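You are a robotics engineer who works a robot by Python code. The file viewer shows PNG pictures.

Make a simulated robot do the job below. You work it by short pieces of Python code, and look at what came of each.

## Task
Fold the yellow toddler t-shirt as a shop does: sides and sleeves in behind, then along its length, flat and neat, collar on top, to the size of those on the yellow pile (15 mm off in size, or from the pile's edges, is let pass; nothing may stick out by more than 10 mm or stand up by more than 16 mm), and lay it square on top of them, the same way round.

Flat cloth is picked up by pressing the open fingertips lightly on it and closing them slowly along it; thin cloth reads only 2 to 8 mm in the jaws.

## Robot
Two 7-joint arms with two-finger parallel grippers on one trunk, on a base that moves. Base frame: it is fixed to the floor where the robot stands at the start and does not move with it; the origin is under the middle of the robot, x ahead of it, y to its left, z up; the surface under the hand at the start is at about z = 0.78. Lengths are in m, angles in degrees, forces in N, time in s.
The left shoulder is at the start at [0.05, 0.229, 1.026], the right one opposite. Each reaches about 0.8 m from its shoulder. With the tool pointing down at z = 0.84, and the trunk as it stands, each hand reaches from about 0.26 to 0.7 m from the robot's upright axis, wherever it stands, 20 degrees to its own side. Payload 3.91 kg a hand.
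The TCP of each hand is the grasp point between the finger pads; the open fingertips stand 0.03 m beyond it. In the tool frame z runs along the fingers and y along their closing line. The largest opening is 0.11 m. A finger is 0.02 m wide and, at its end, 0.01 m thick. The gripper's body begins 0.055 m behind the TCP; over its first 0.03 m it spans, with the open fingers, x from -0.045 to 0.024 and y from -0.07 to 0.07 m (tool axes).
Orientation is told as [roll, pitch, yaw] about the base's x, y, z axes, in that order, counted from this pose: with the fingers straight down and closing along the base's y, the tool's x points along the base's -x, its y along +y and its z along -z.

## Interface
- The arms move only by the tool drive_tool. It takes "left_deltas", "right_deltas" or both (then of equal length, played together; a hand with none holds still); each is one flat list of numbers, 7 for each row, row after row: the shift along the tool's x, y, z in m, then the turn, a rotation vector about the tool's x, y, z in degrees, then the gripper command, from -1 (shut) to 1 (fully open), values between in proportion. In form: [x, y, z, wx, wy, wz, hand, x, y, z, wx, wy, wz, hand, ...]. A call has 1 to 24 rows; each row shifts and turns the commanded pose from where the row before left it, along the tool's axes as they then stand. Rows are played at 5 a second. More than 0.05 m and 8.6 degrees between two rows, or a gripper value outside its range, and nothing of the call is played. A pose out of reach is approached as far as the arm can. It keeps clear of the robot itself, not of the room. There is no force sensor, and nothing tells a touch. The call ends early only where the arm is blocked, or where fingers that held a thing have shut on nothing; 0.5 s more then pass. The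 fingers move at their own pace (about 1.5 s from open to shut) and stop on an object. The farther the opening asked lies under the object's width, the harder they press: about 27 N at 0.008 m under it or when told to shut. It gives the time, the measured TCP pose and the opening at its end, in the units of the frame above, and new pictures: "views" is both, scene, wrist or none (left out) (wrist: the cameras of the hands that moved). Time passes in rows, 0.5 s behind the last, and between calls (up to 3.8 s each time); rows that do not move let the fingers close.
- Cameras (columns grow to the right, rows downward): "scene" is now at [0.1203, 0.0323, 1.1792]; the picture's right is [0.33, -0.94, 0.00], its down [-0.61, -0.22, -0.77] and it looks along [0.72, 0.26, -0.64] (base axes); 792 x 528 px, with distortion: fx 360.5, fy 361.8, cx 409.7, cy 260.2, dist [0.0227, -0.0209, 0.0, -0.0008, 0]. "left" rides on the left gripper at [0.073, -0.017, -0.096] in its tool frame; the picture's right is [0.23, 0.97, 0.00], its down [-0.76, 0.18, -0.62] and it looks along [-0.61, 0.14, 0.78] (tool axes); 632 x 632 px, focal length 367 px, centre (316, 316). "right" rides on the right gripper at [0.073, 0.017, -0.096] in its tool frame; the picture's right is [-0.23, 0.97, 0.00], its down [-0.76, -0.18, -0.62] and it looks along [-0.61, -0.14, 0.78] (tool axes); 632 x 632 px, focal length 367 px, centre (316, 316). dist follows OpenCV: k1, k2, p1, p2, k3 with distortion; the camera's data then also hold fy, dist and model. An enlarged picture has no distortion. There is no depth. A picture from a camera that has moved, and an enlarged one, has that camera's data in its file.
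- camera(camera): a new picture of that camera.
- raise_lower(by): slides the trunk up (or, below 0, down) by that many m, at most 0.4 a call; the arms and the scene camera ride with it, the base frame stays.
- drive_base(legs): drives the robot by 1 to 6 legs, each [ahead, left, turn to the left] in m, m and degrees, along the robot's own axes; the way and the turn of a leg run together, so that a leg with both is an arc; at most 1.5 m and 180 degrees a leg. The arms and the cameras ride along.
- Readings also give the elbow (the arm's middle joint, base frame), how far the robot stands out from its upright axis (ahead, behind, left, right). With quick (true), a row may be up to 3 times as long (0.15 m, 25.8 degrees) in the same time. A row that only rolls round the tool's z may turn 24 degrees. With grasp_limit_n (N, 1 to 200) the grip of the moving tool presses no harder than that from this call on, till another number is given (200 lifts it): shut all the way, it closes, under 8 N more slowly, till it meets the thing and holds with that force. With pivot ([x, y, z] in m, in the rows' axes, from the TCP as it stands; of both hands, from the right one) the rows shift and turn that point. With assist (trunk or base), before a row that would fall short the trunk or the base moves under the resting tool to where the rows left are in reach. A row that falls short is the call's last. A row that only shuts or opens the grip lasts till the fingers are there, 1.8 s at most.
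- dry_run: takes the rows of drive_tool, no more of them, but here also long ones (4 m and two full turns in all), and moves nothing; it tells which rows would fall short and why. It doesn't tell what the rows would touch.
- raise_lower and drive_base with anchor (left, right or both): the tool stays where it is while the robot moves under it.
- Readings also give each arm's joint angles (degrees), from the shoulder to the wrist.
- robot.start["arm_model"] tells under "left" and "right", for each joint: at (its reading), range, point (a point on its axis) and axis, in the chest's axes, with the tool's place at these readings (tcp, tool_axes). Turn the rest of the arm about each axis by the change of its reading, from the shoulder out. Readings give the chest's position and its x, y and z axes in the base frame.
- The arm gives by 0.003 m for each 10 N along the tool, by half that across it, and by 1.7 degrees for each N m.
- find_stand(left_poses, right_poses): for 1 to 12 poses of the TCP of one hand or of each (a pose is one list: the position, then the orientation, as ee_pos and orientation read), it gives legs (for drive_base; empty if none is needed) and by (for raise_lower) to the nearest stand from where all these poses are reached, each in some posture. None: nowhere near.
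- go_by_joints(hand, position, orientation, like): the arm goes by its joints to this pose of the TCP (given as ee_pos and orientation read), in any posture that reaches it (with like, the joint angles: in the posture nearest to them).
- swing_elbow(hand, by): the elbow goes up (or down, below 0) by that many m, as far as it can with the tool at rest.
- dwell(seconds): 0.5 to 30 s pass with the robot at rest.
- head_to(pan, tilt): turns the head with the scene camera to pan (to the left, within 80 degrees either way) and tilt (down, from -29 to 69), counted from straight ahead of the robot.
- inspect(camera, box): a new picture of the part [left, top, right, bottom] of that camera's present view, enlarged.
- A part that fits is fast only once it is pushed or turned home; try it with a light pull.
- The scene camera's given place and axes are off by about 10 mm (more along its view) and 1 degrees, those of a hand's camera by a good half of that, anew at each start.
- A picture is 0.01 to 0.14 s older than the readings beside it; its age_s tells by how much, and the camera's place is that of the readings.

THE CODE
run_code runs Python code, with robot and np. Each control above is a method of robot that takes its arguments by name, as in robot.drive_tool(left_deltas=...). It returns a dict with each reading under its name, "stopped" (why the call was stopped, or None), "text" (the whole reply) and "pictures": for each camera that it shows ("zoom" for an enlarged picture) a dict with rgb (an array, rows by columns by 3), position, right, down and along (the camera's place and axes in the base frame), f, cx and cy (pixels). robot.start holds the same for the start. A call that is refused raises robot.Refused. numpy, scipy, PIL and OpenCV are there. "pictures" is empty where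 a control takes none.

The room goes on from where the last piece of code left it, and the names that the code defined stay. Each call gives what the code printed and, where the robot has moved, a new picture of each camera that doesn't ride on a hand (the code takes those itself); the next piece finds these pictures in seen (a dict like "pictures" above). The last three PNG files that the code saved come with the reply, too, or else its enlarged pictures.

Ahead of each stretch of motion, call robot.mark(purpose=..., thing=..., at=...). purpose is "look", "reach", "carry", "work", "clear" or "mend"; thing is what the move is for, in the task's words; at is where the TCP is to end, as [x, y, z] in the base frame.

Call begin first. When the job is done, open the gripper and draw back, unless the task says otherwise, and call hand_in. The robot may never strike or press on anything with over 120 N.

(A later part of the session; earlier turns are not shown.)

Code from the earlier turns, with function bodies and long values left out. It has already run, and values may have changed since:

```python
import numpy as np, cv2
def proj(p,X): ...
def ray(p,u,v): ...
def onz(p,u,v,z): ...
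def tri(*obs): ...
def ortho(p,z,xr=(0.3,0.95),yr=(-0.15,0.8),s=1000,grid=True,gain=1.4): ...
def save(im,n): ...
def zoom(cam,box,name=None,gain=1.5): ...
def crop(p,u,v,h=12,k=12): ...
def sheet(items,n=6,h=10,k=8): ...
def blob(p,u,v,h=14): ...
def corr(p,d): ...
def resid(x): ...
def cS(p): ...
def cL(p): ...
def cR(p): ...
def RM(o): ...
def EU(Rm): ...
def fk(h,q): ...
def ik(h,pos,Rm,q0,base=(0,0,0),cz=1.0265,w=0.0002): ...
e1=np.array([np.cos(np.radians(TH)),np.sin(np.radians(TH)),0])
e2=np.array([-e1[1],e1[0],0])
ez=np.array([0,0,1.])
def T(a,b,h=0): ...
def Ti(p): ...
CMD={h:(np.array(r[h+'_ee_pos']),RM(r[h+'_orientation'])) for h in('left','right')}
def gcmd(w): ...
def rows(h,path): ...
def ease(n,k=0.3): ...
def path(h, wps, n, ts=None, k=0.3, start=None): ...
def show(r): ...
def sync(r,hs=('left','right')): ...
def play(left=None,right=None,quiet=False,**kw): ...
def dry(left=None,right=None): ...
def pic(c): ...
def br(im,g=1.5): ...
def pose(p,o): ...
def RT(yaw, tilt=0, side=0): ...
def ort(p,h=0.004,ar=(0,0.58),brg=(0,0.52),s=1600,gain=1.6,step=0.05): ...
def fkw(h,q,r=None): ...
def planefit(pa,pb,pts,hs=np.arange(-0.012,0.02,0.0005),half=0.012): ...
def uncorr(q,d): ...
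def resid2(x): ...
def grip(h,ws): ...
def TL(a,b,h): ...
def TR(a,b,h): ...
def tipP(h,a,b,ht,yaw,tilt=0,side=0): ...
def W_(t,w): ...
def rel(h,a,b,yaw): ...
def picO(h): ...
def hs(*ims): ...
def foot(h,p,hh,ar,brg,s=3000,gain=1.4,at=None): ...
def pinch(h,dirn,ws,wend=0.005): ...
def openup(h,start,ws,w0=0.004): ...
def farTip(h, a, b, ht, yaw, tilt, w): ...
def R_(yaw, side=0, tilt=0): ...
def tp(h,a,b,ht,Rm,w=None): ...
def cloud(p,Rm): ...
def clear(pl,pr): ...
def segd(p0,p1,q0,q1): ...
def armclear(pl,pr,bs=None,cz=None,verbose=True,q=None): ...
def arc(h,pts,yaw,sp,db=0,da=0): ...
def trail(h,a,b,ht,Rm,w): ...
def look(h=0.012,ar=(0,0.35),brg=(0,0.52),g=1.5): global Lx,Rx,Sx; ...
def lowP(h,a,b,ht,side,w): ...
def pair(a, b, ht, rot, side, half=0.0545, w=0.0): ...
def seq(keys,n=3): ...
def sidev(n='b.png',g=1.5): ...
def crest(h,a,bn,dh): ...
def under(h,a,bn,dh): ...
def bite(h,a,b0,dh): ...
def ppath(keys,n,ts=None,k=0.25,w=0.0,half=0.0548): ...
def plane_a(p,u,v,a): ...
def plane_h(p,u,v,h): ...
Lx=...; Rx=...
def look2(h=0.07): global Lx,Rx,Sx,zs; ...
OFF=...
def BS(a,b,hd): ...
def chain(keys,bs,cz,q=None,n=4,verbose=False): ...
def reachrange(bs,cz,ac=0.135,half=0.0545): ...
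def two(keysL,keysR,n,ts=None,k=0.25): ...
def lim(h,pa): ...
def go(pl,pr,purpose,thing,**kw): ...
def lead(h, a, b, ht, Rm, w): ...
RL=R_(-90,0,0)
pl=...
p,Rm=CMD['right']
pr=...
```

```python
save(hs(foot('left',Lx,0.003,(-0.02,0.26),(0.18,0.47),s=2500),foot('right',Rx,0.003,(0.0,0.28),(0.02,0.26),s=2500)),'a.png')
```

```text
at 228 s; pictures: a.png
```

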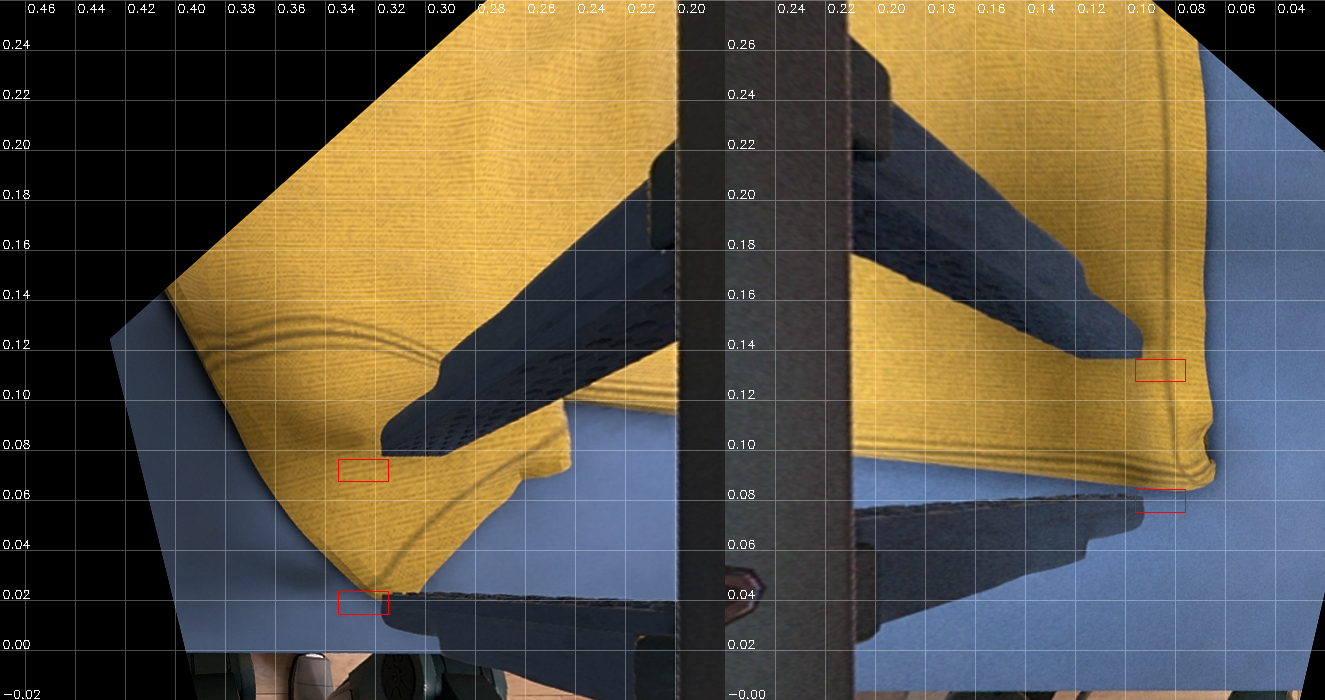

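```python
names=[k for k,v in globals().items() if isinstance(v,dict) and 'rgb' in v and 'position' in v]
for k in names: print(k,globals()[k]['rgb'].shape,Ti(globals()[k]['position']).round(2),round(float(globals()[k]['f'])),end=' | ')
S00=cS(robot.start['pictures']['scene'])
save(ort(S00,0.003,ar=(0,0.58),brg=(-0.02,0.56),s=1700),'a.png')
```

```text
S (528, 792, 3) [-0.29  0.17  0.4 ] 360 | L (632, 632, 3) [-0.06  0.45  0.41] 367 | R (632, 632, 3) [-0.07  0.07  0.36] 367 | S1 (528, 792, 3) [-0.32  0.18  0.36] 360 | zl (632, 632, 3) [0.32 0.22 0.27] 580 | L1 (632, 632, 3) [0.02 0.47 0.35] 367 | z (632, 632, 3) [0.02 0.47 0.34] 734 | S2 (528, 792, 3) [-0.11  0.23  0.47] 360 | L2 (632, 632, 3) [0.35 0.49 0.22] 367 | R2 (632, 632, 3) [0.35 0.   0.22] 367 | S3 (528, 792, 3) [-0.11  0.23  0.47] 360 | zS3 (524, 792, 3) [-0.11  0.23  0.47] 679 | L3 (632, 632, 3) [0.36 0.49 0.14] 367 | R3 (632, 632, 3) [0.36 0.01 0.14] 367 | S4 (528, 792, 3) [-0.11  0.23  0.47] 360 | zS4 (524, 792, 3) [-0.11  0.23  0.47] 863 | L4 (632, 632, 3) [0.36 0.49 0.13] 367 | R4 (632, 632, 3) [0.36 0.   0.13] 367 | Sx (528, 792, 3) [-0.11  0.22  0.52] 360 | zr (632, 632, 3) [-0.03  0.18  0.27] 580 | zl_ (632, 632, 3) [-0.01  0.72  0.37] 703 | Lx (632, 632, 3) [0.03 0.4  0.16] 367 | Rx (632, 632, 3) [0.09 0.02 0.16] 367 | zp (524, 792, 3) [-0.11  0.22  0.52] 1310 | zs (524, 792, 3) [-0.17  0.3   0.52] 1117 | zlc (632, 632, 3) [-0.01  0.72  0.37] 703 | zrc (632, 632, 3) [-0.01  0.46  0.37] 703 | z1 (524, 792, 3) [-0.12  0.23  0.52] 1085 | z2 (524, 792, 3) [-0.12  0.23  0.52] 3160 | z3 (632, 632, 3) [0.22 0.42 0.15] 1758 |
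at 228 s; pictures: a.png
```

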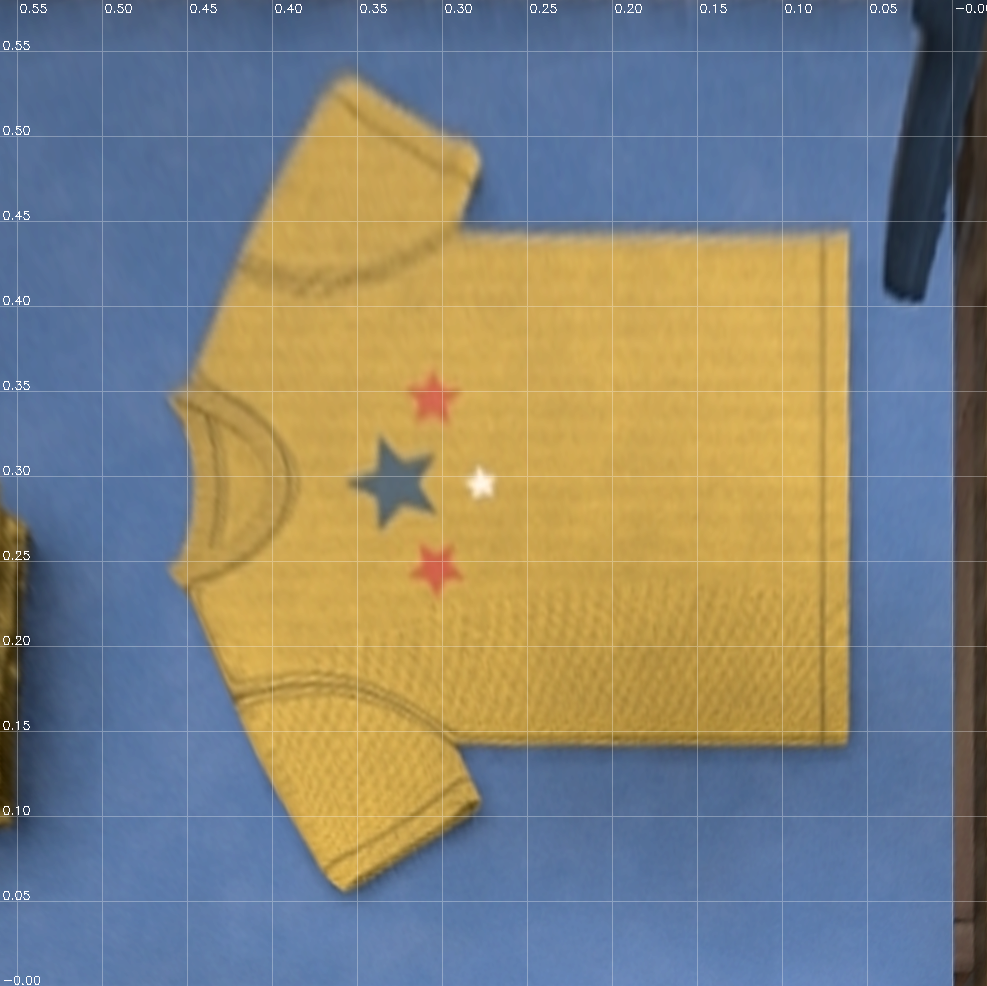

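```python
pl=path('left',[tp('left',0.027,0.317,0.014,R_(-90,0,2),0.033),tp('left',0.024,0.316,0.0,R_(-90,0,3),0.032)],6,ts=[0.6,1],k=0.3)
pr=path('right',[tp('right',0.096,0.087,0.014,R_(90,0,2),0.031),tp('right',0.095,0.087,-0.0019,R_(90,0,3),0.030)],6,ts=[0.6,1],k=0.3)
def pinch2(start,dirn,ws,wend=0.005):
    p,Rm,w0=start;return [(p+dirn*(w0-max(w,wend))/2,Rm,w) for w in ws]
pl+=[pl[-1]];pr+=[pr[-1]]
pl+=pinch2(pl[-1],e1,[0.028,0.024,0.020,0.016,0.012,0.008,0.004,0,0]);pr+=pinch2(pr[-1],e1,[0.026,0.022,0.018,0.015,0.012,0.008,0.004,0,0])
if go(pl,pr,'reach','yellow t-shirt: pinch near cuff and near hem corner'): look(h=0.004,ar=(-0.03,0.5),brg=(-0.02,0.5))
```

```text
every row is in reach
left [0.4285 0.2051 0.8134] tab [0.0374 0.315  0.0314] [3.3, -0.1, -84.7] w 0.0024 err mm [ 0.6 -0.9  1.4] [74.1, 31.2, -113.6, 128.5, 55.3, -75.8, 15.1] elb [0.446, 0.491, 1.0902]
right [ 0.5208 -0.0199  0.8121] tab [0.1081 0.0823 0.0301] [-3.0, 0.1, 95.3] w 0.0028 err mm [0.6 1.3 2. ] [81.2, 39.8, -116.0, 120.3, 63.4, -67.0, -1.6] elb [0.5039, -0.294, 1.1259]
t 231.8 stopped None base [0.1691, 0.0893, 5.4] chest [0.1701, 0.0892, 1.1731] [0.39, 0.3, 0.44, 0.48]
wall 30.3
at 232 s; pictures: scene, a.png, c.png
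```

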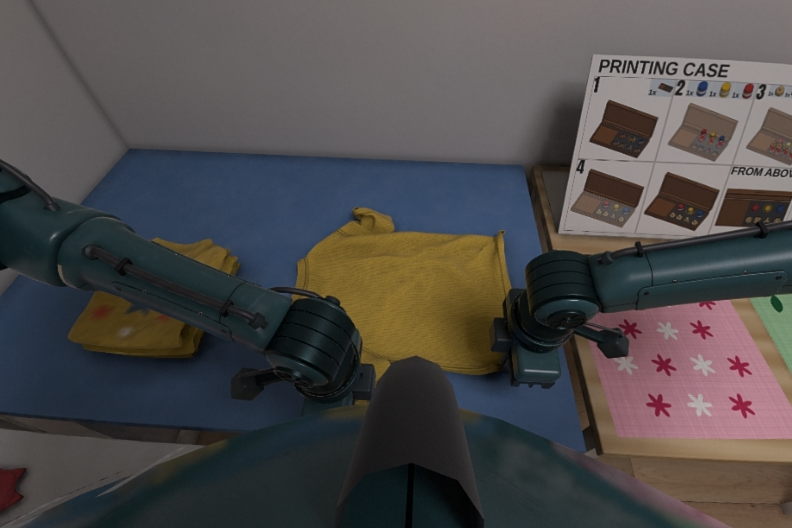

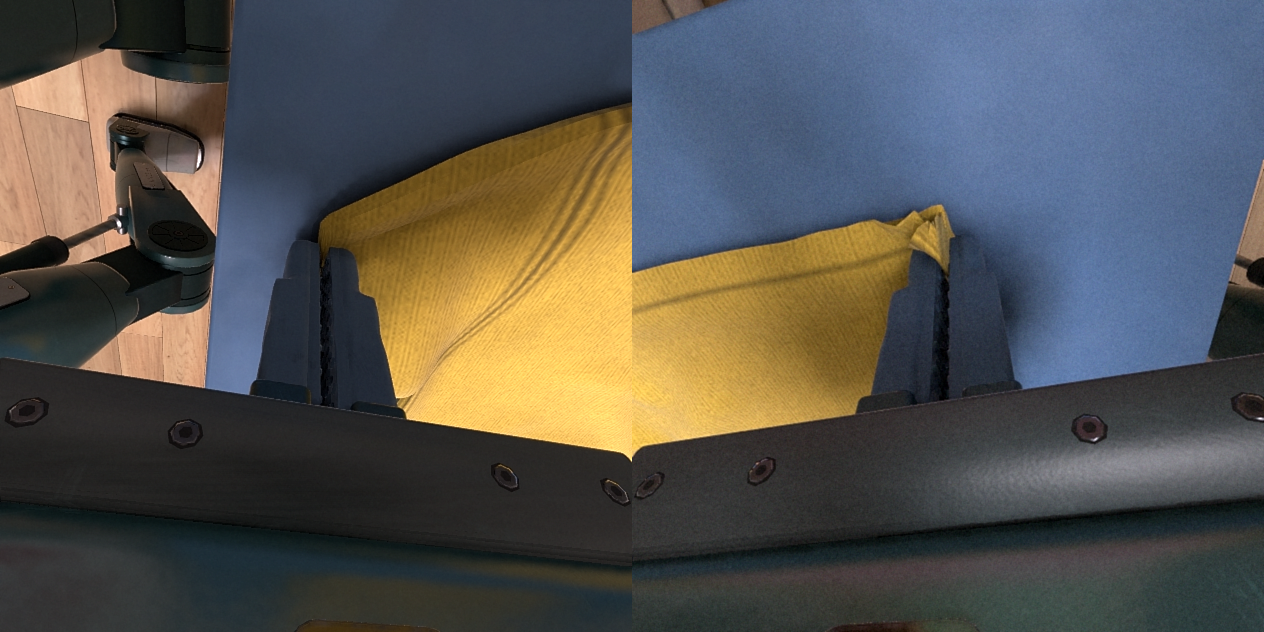

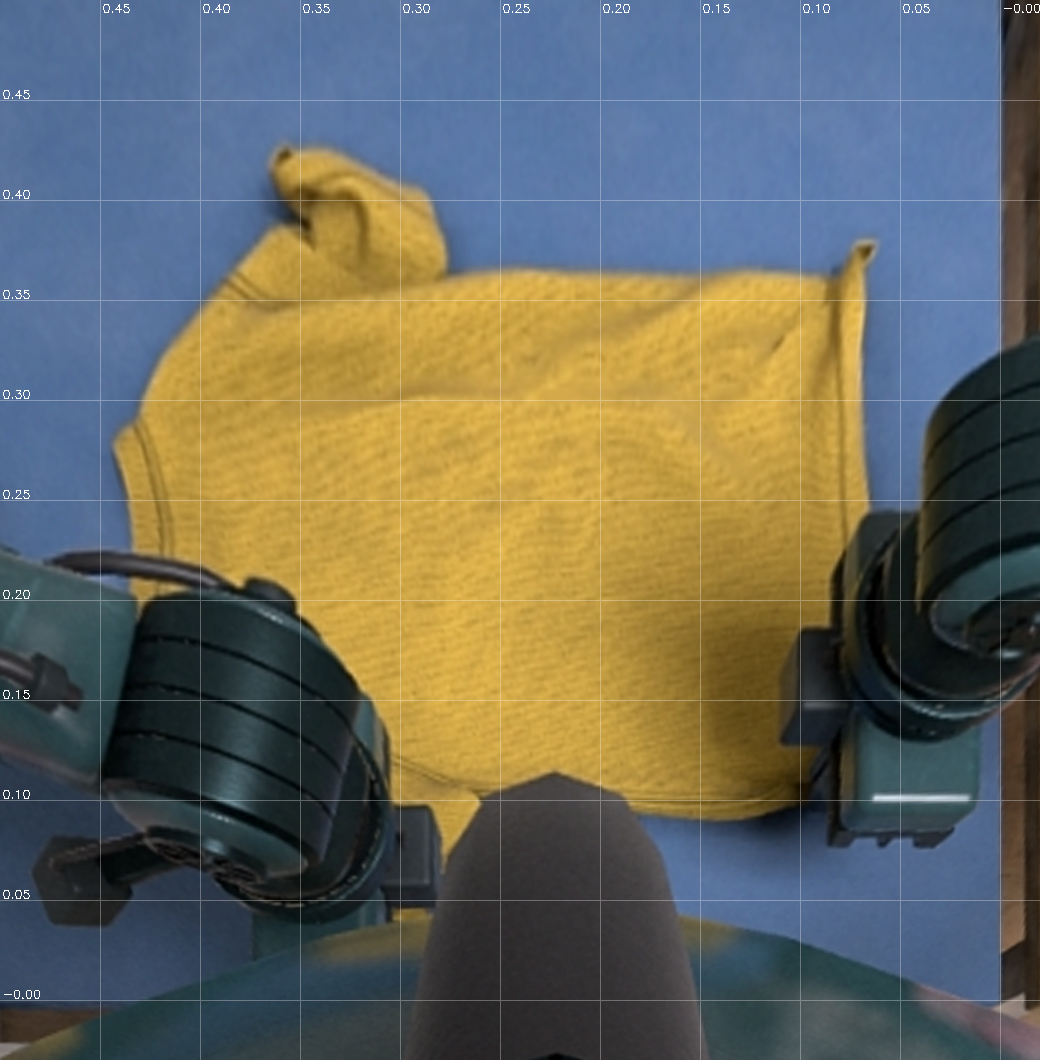

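```python
pl=path('left',[tp('left',0.025,0.325,0.010,R_(-90,0,3)),tp('left',0.0,0.343,0.014,R_(-90,0,0))],5,k=0.4)
pr=path('right',[tp('right',0.098,0.083,0.008,R_(90,0,5)),tp('right',0.076,0.072,0.011,R_(90,0,10))],5,k=0.4)
KL=[tp('left',0.04,0.343,0.07,R_(-90,0,0)),tp('left',0.12,0.343,0.112,R_(-90,0,-8)),tp('left',0.195,0.343,0.085,R_(-90,0,-24)),tp('left',0.228,0.343,0.05,R_(-90,0,-33))]
KR=[tp('right',0.094,0.072,0.034,R_(90,0,6)),tp('right',0.126,0.072,0.05,R_(90,0,-6)),tp('right',0.154,0.072,0.042,R_(90,0,-22)),tp('right',0.166,0.072,0.03,R_(90,0,-33))]
ts=[0.25,0.56,0.84,1]
pl+=path('left',KL,13,ts=ts,k=0.25,start=pl[-1]);pr+=path('right',KR,13,ts=ts,k=0.25,start=pr[-1])
if go(pl,pr,'work','yellow t-shirt: fold the near side and sleeve in behind'): look(h=0.008,ar=(0.03,0.5),brg=(-0.02,0.5))
```

```text
every row is in reach
left [0.6324 0.2524 0.8576] tab [0.2449 0.3429 0.0756] [-32.9, -0.3, -84.6] w 0.0024 err mm [-0.5 -0.1  0.4] [77.8, 14.8, -99.8, 53.9, 108.9, -98.2, -51.5] elb [0.489, 0.41, 1.1071]
right [ 0.5982 -0.0284  0.8367] tab [0.1844 0.0665 0.0547] [33.1, 0.1, 95.1] w 0.0028 err mm [ 0.5  0.6 -0.5] [80.5, 27.5, -108.9, 75.8, 112.1, -88.1, -45.2] elb [0.532, -0.2331, 1.122]
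t 235.7 stopped None base [0.169, 0.0893, 5.4] chest [0.1706, 0.0894, 1.1746] [0.64, 0.3, 0.36, 0.42]
wall 44.3
at 236 s; pictures: scene, a.png, c.png
```

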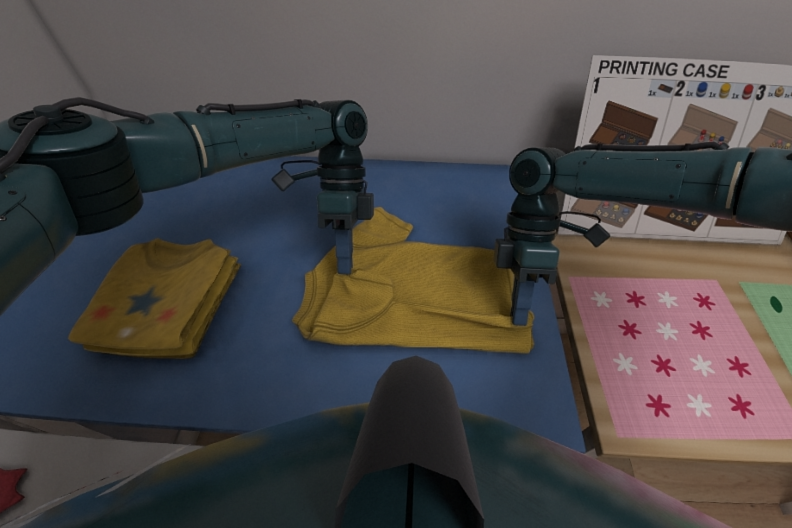

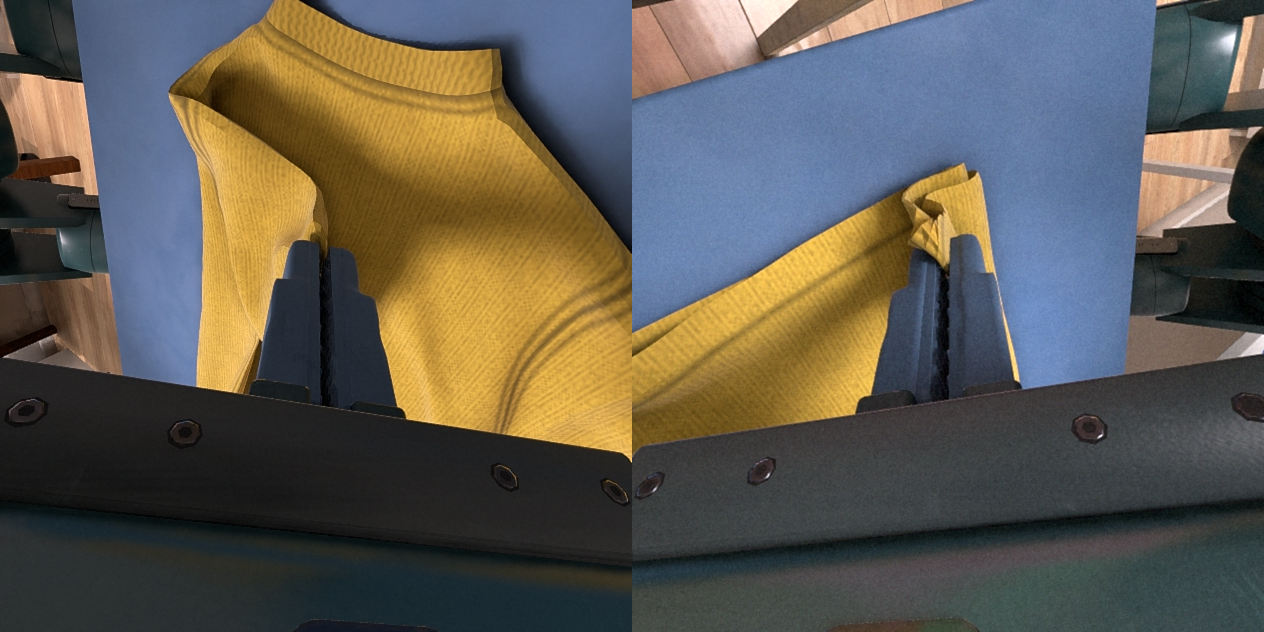

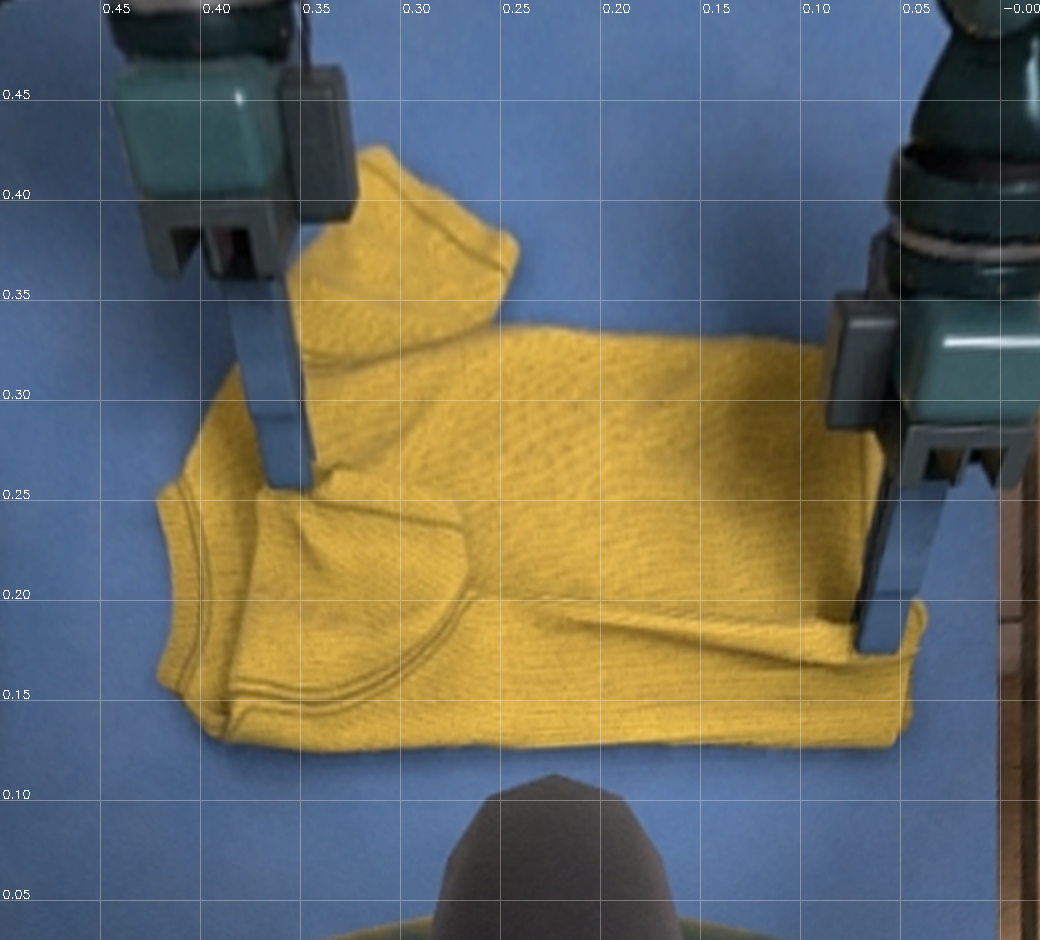

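```python
save(hs(ort(Lx,0.006,ar=(0.09,0.37),brg=(0.20,0.46),s=2500,step=0.02,gain=1.4),ort(Rx,0.006,ar=(0.09,0.37),brg=(0.0,0.24),s=2500,step=0.02,gain=1.4)),'a.png')
zS=cS(zoom('scene',[280,195,550,375],'b.png',1.7))
save(ort(zS,0.008,ar=(0.1,0.44),brg=(0.02,0.45),s=2800,step=0.02),'c.png')
```

```text
at 236 s; pictures: a.png, b.png, c.png
```

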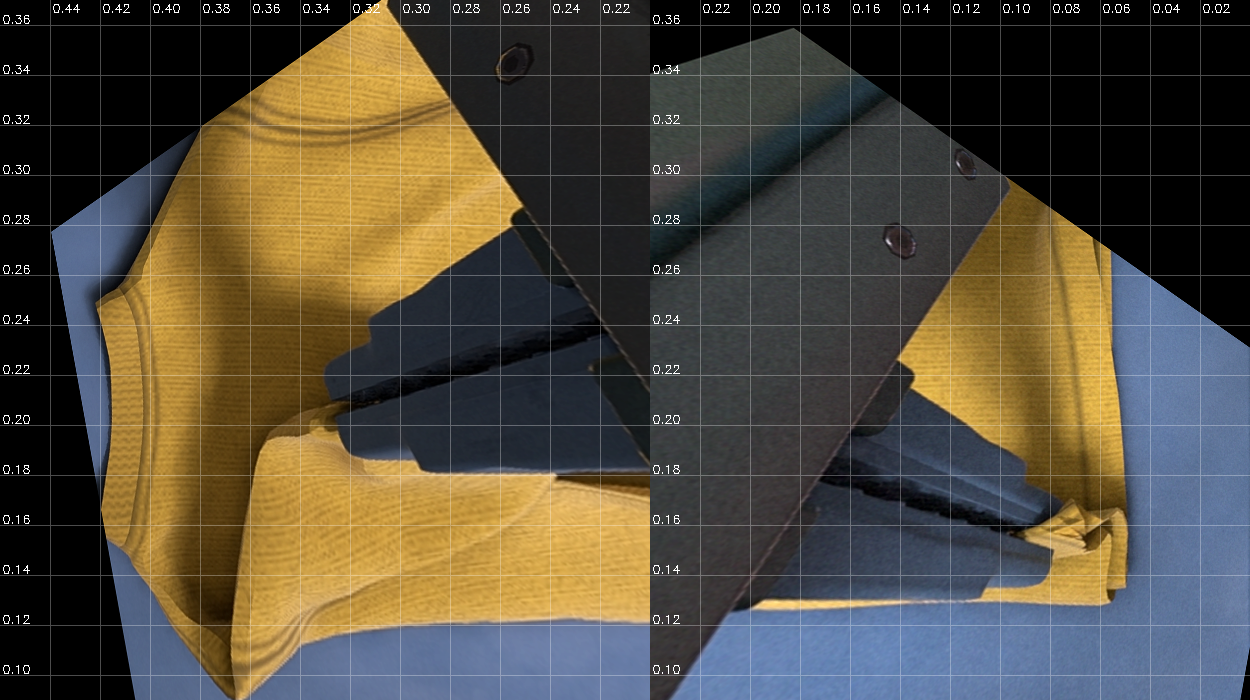

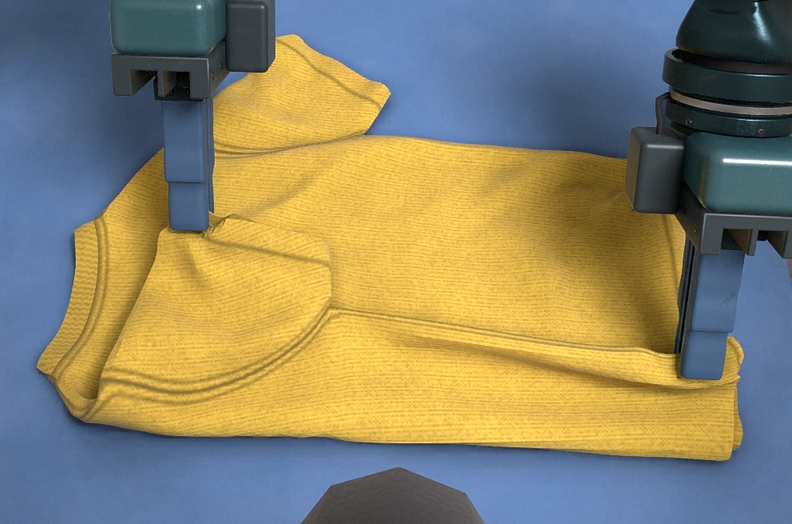

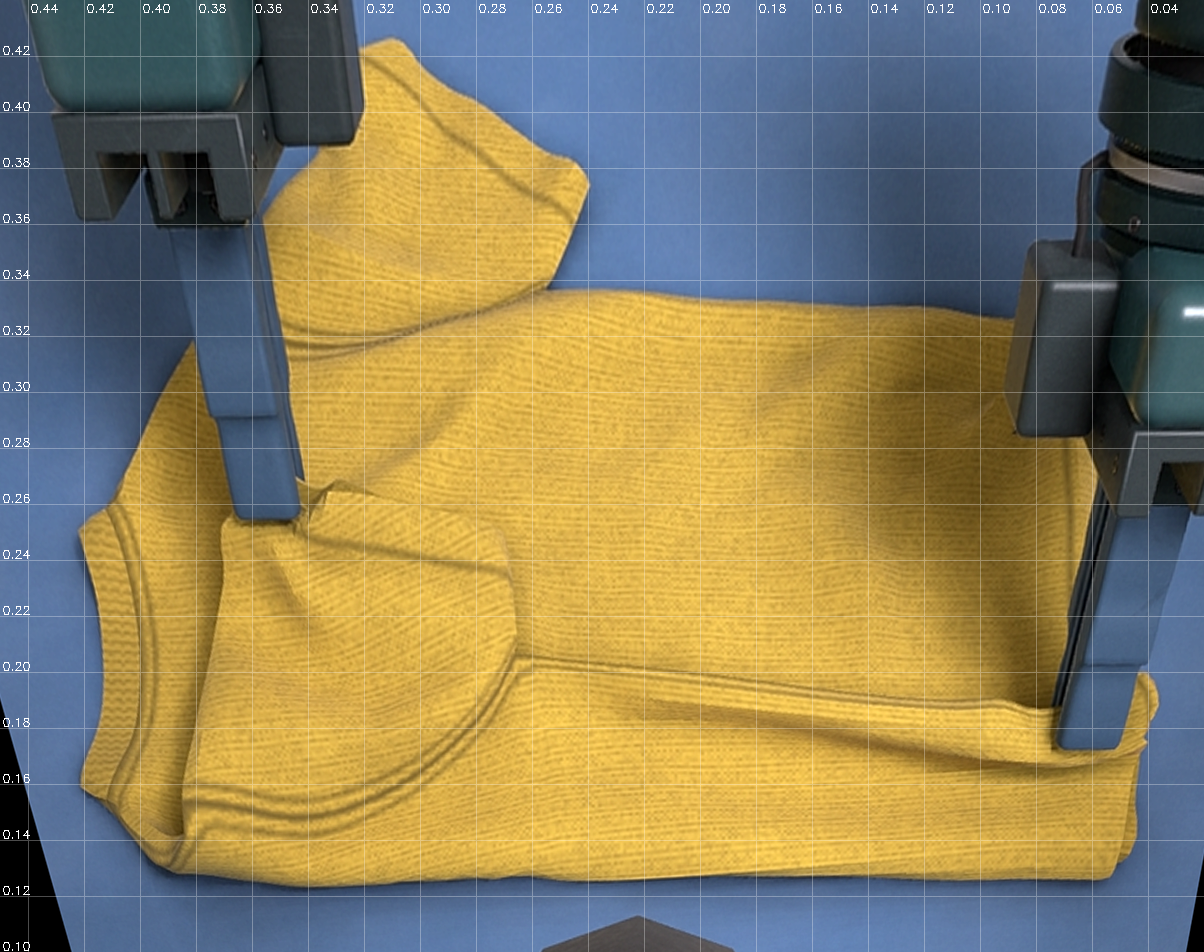

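```python
pl=path('left',[tp('left',0.245,0.325,0.017,R_(-90,0,-36))],5,k=0.4)
pr=path('right',[tp('right',0.172,0.070,0.012,R_(90,0,-36))],5,k=0.4)
def lookS(box=[280,195,550,375],h=0.008,ar=(0.1,0.44),brg=(0.02,0.45),s=2800):
    global zS,Lx,Rx
    Lx,Rx=picO('left'),picO('right');save(br(np.hstack([Lx['rgb'],Rx['rgb']]),1.4),'a.png')
    zS=cS(zoom('scene',box));save(ort(zS,h,ar=ar,brg=brg,s=s,step=0.02),'c.png')
if go(pl,pr,'work','yellow t-shirt: fold the near side and sleeve in behind'): lookS()
```

```text
every row is in reach
left [0.6529 0.2367 0.8233] tab [0.2638 0.3253 0.0413] [-35.8, -0.3, -84.5] w 0.0024 err mm [0.1 0.4 0. ] [72.8, 0.7, -100.2, 26.6, 107.4, -102.1, -63.9] elb [0.4938, 0.3341, 1.08]
right [ 0.6054 -0.0295  0.8183] tab [0.1914 0.0648 0.0363] [35.9, 0.2, 95.4] w 0.0028 err mm [0.3 0.8 0. ] [77.5, 24.2, -108.8, 67.9, 112.8, -90.4, -49.6] elb [0.534, -0.216, 1.1059]
t 237.3 stopped None base [0.169, 0.0893, 5.4] chest [0.1705, 0.0894, 1.1746] [0.66, 0.3, 0.3, 0.41]
wall 18.2
at 238 s; pictures: scene, a.png, c.png
```

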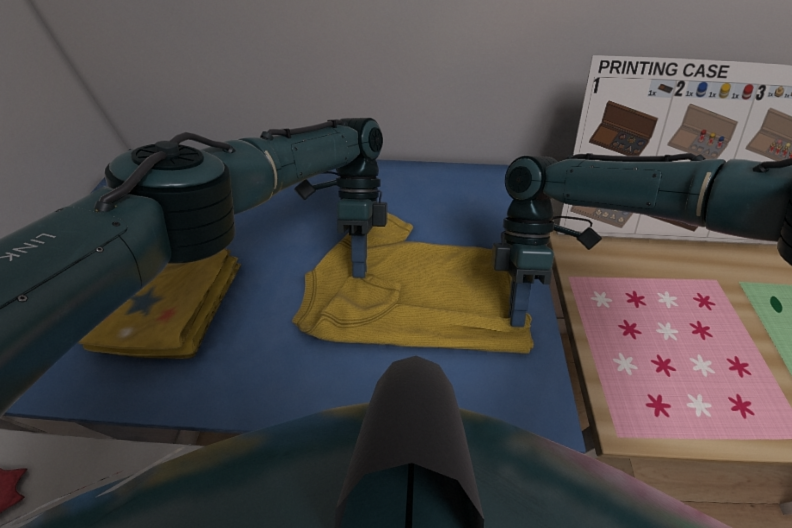

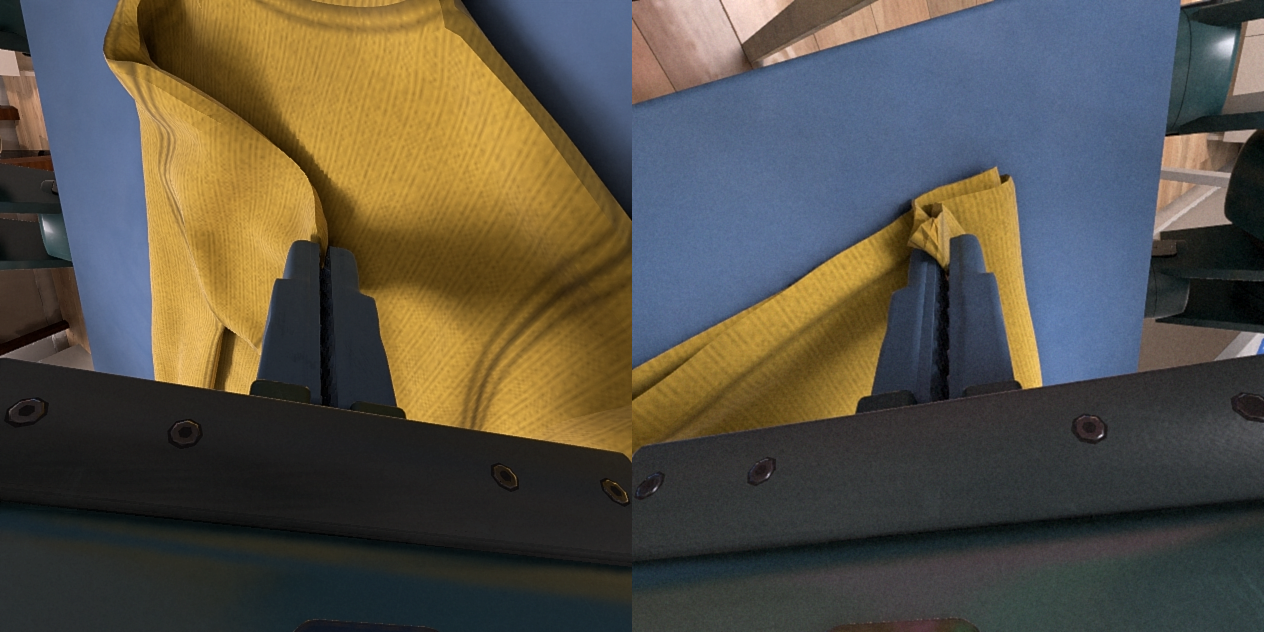

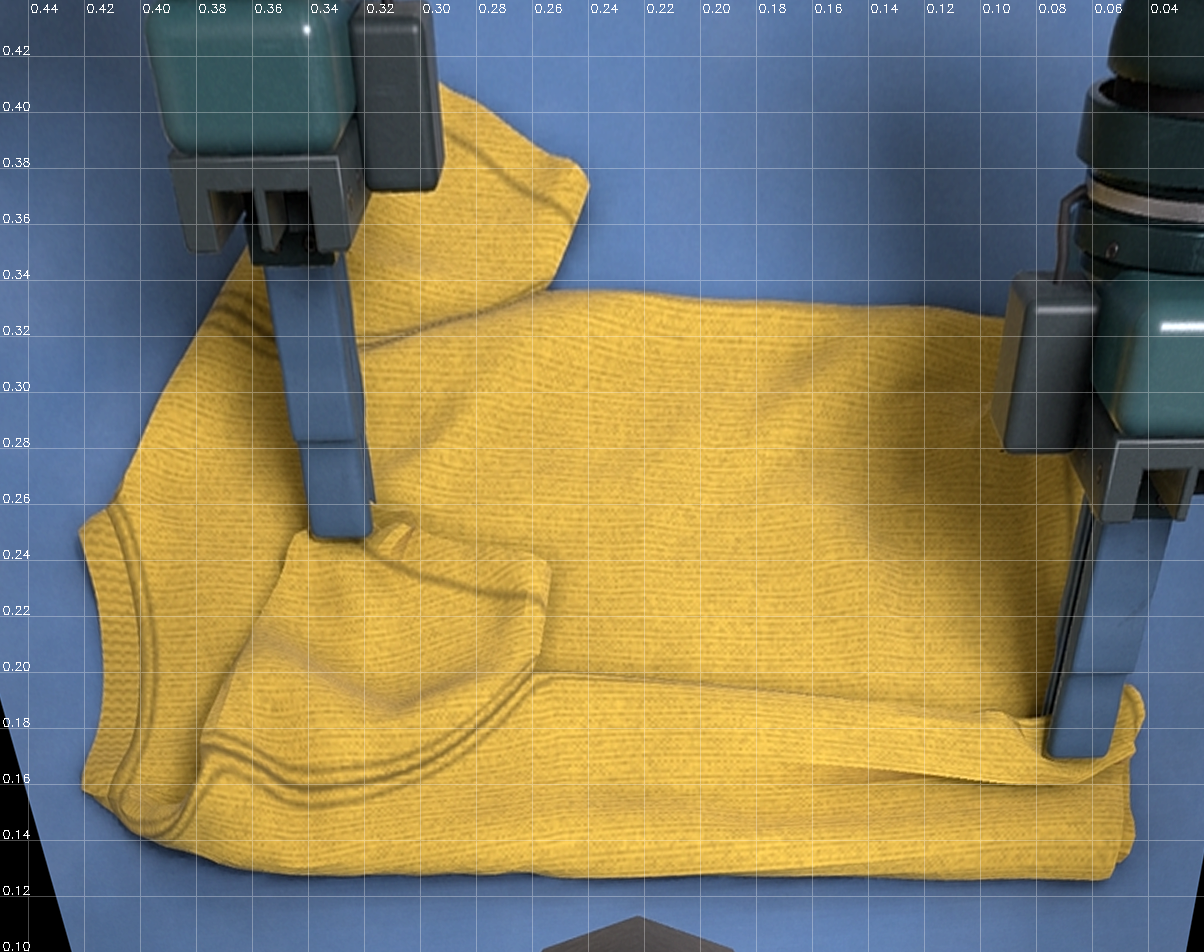

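```python
def nearTip(h,a,b,ht,Rm,w):
    # pose with the near (-a) finger's pad tip at (a,b,ht)
    far=Rm[:,1]*np.sign(Rm[:,1]@e1)
    return (T(a,b,ht)-OFF[h]-Rm[:,2]*0.03+far*w/2,Rm,w)
def relbrush(h,yaw,a0,b,h0,hb,run,tilt0=-36):
    out=openup(h,(CMD[h][0],CMD[h][1],0),[0.010,0.018],w0=0.003)
    K=[(a0-0.014,h0+0.010,tilt0+7,0.028),(a0-0.018,h0+0.009,tilt0+15,0.038),(a0-0.020,h0+0.006,tilt0+23,0.046),(a0-0.020,(h0+hb)/2+0.003,tilt0+31,0.05),(a0-0.016,hb+0.002,tilt0+39,0.05),(a0-0.006,hb,tilt0+45,0.05),(a0+0.4*run,hb,tilt0+47,0.05),(a0+0.8*run,hb,tilt0+47,0.05),(a0+run,hb+0.003,tilt0+47,0.05)]
    return out+[nearTip(h,a,b,ht,R_(yaw,0,t),w) for a,ht,t,w in K]
pl=relbrush('left',-90,0.245,0.325,0.017,0.010,0.038)
pr=relbrush('right',90,0.172,0.070,0.012,0.0065,0.04)
RLi,RRi=R_(-90,-27,0),R_(90,27,0)
pl+=path('left',[tp('left',0.285,0.32,0.045,R_(-90,-5,8),0.03),tp('left',0.19,0.28,0.06,R_(-90,-18,3),0.01),tp('left',0.137,0.255,0.04,RLi,0.004)],11,k=0.25,start=pl[-1])
pr+=path('right',[tp('right',0.22,0.08,0.04,R_(90,5,8),0.03),tp('right',0.17,0.15,0.055,R_(90,18,3),0.01),tp('right',0.137,0.21,0.04,RRi,0.004)],11,k=0.25,start=pr[-1])
print(clear(pl[-4:],pr[-4:]))
if go(pl,pr,'work','yellow t-shirt: let go of the near flap and stroke it down'): lookS()
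```

```text
[0.072 0.056 0.045 0.042]
every row is in reach
left [0.5333 0.1682 0.849 ] tab [0.1383 0.2684 0.067 ] [-0.2, -27.1, -84.4] w 0.0035 err mm [ 0.3 -0.1  0.3] [76.3, 38.7, -104.5, 113.4, 77.4, -47.2, -14.6] elb [0.426, 0.5229, 1.109]
right [0.5409 0.091  0.8483] tab [0.1386 0.1908 0.0663] [-0.1, -27.0, 95.3] w 0.0053 err mm [ 0.1  0.4 -0.4] [78.9, 36.1, -107.7, 112.8, 77.0, -45.0, -11.6] elb [0.5128, -0.2759, 1.118]
t 247.0 stopped None base [0.169, 0.0893, 5.4] chest [0.1707, 0.0893, 1.1738] [0.43, 0.3, 0.47, 0.46]
wall 51.0
at 247 s; pictures: scene, a.png, c.png
```

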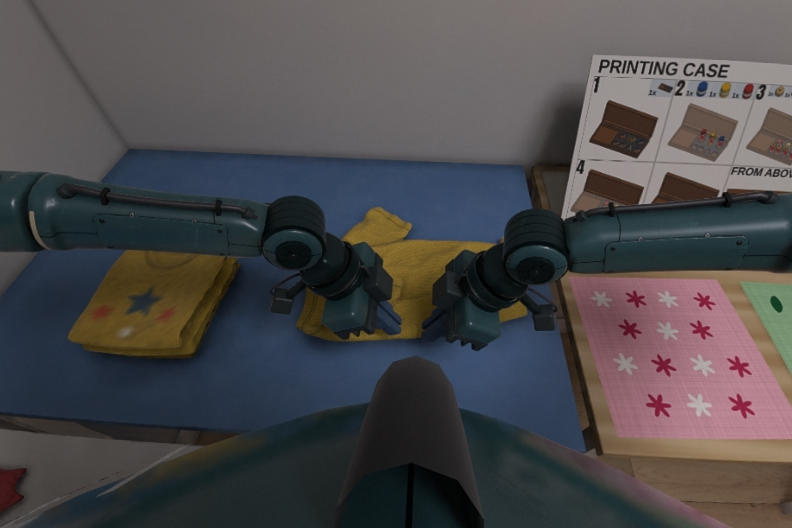

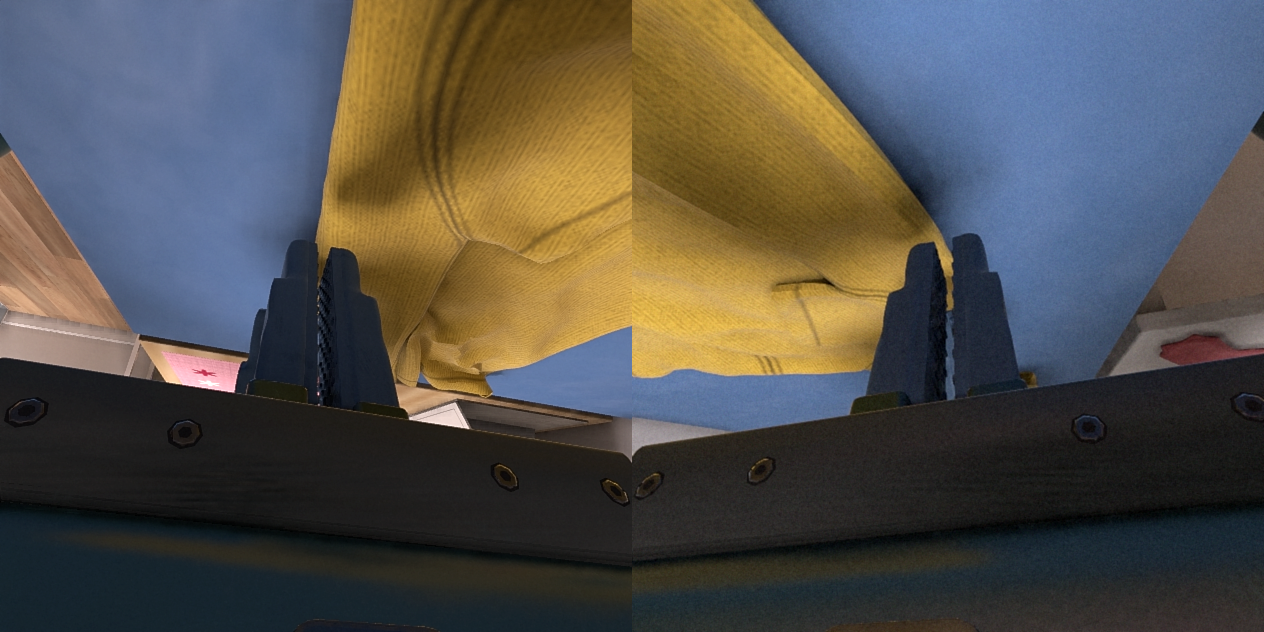

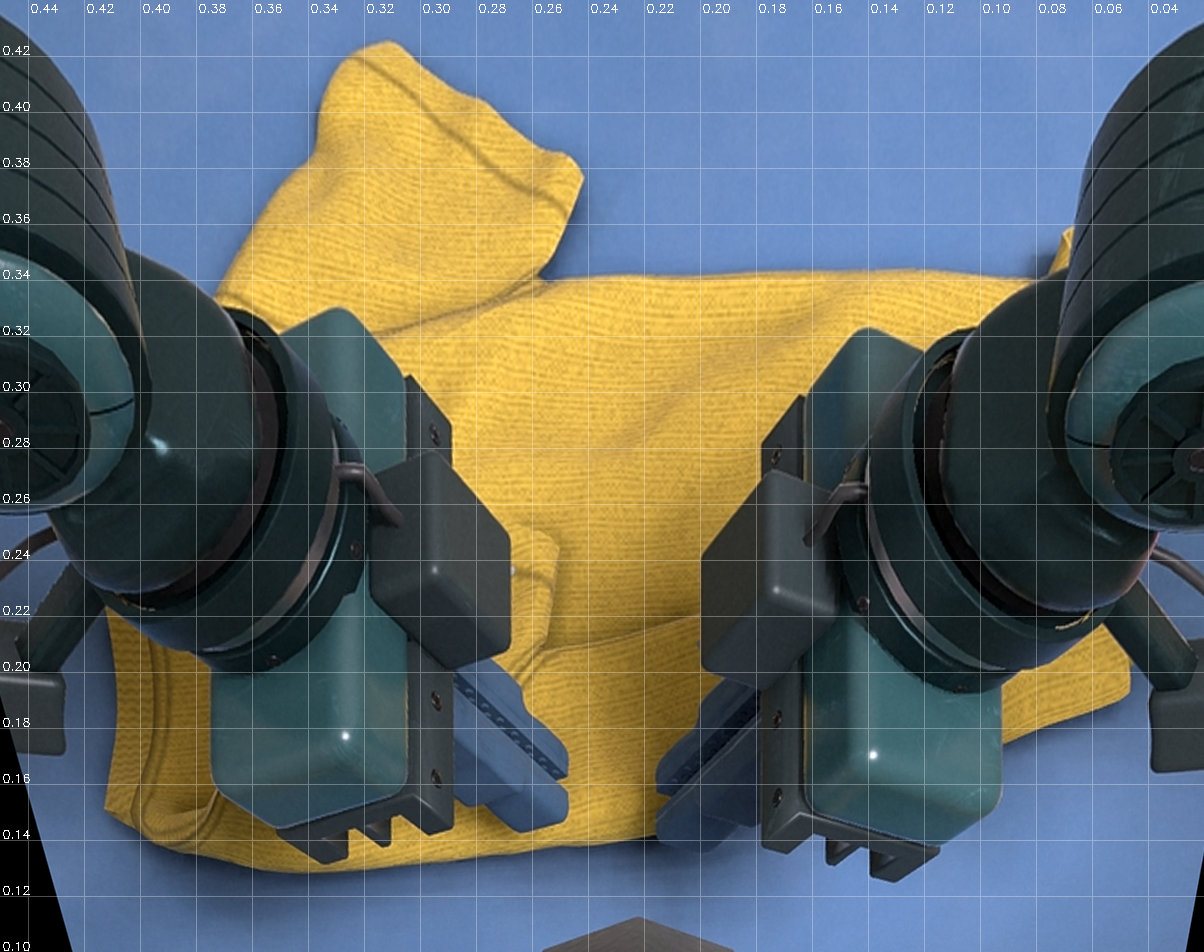

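```python
z1=zoom('left',[370,280,530,440],'a.png',1.5)
z2=zoom('scene',[440,215,590,345],'b.png',1.7)
save(ort(Rx,0.008,ar=(0.09,0.37),brg=(0.04,0.34),s=2500,step=0.02,gain=1.4),'c.png')
```

```text
at 247 s; pictures: a.png, b.png, c.png
```

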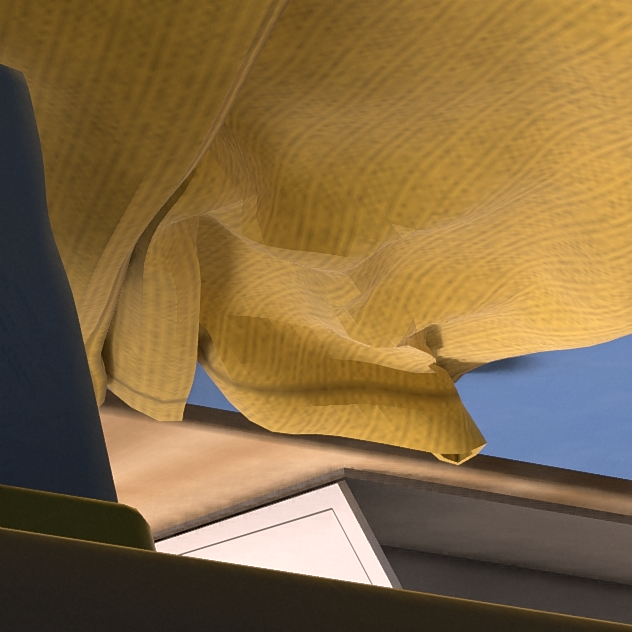

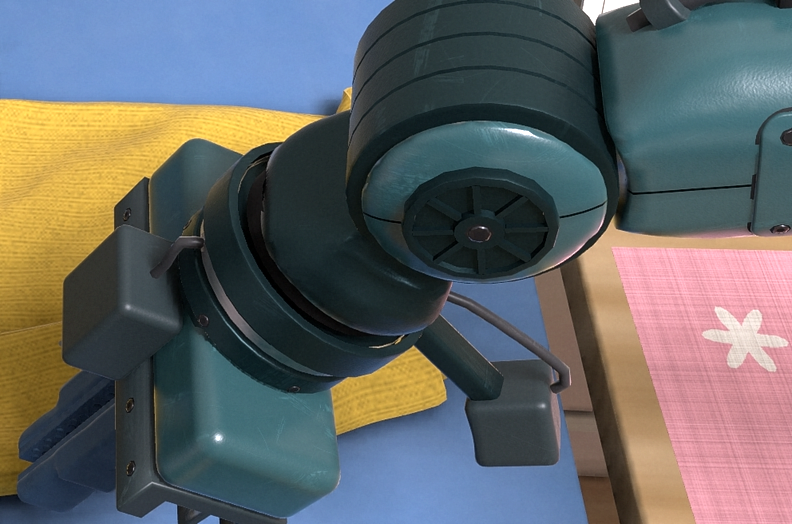

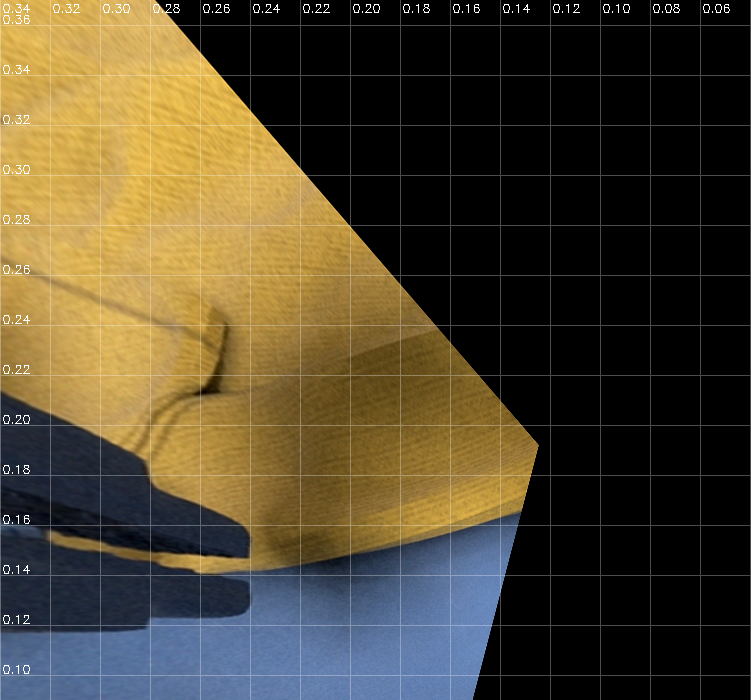

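```python
pr=path('right',[tp('right',0.165,0.14,0.055,R_(90,18,0),0.004),tp('right',0.195,0.075,0.04,R_(90,8,0),0.004)],7,k=0.35)
if go(None,pr,'mend','yellow t-shirt: draw the hem end of the fold back'):
    lookS();save(foot('right',Rx,0.008,(0.1,0.38),(0.02,0.24),s=2800),'b.png')
```

```text
every row is in reach
left [0.5333 0.1683 0.849 ] tab [0.1383 0.2685 0.067 ] [-0.2, -27.1, -84.4] w 0.0035 err mm [ 0.3 -0.   0.3] [76.4, 38.7, -104.5, 113.5, 77.5, -47.3, -14.6] elb [0.426, 0.5229, 1.109]
right [ 0.6103 -0.0283  0.8514] tab [0.1964 0.0655 0.0694] [0.0, -8.0, 95.2] w 0.0053 err mm [-0.1  0.6 -0.3] [87.3, 42.9, -111.5, 105.4, 85.3, -60.9, -27.0] elb [0.4991, -0.308, 1.1541]
t 248.9 stopped None base [0.169, 0.0893, 5.4] chest [0.1708, 0.0893, 1.1729] [0.48, 0.3, 0.47, 0.49]
wall 1.2
at 249 s; pictures: scene, a.png, c.png, b.png
```

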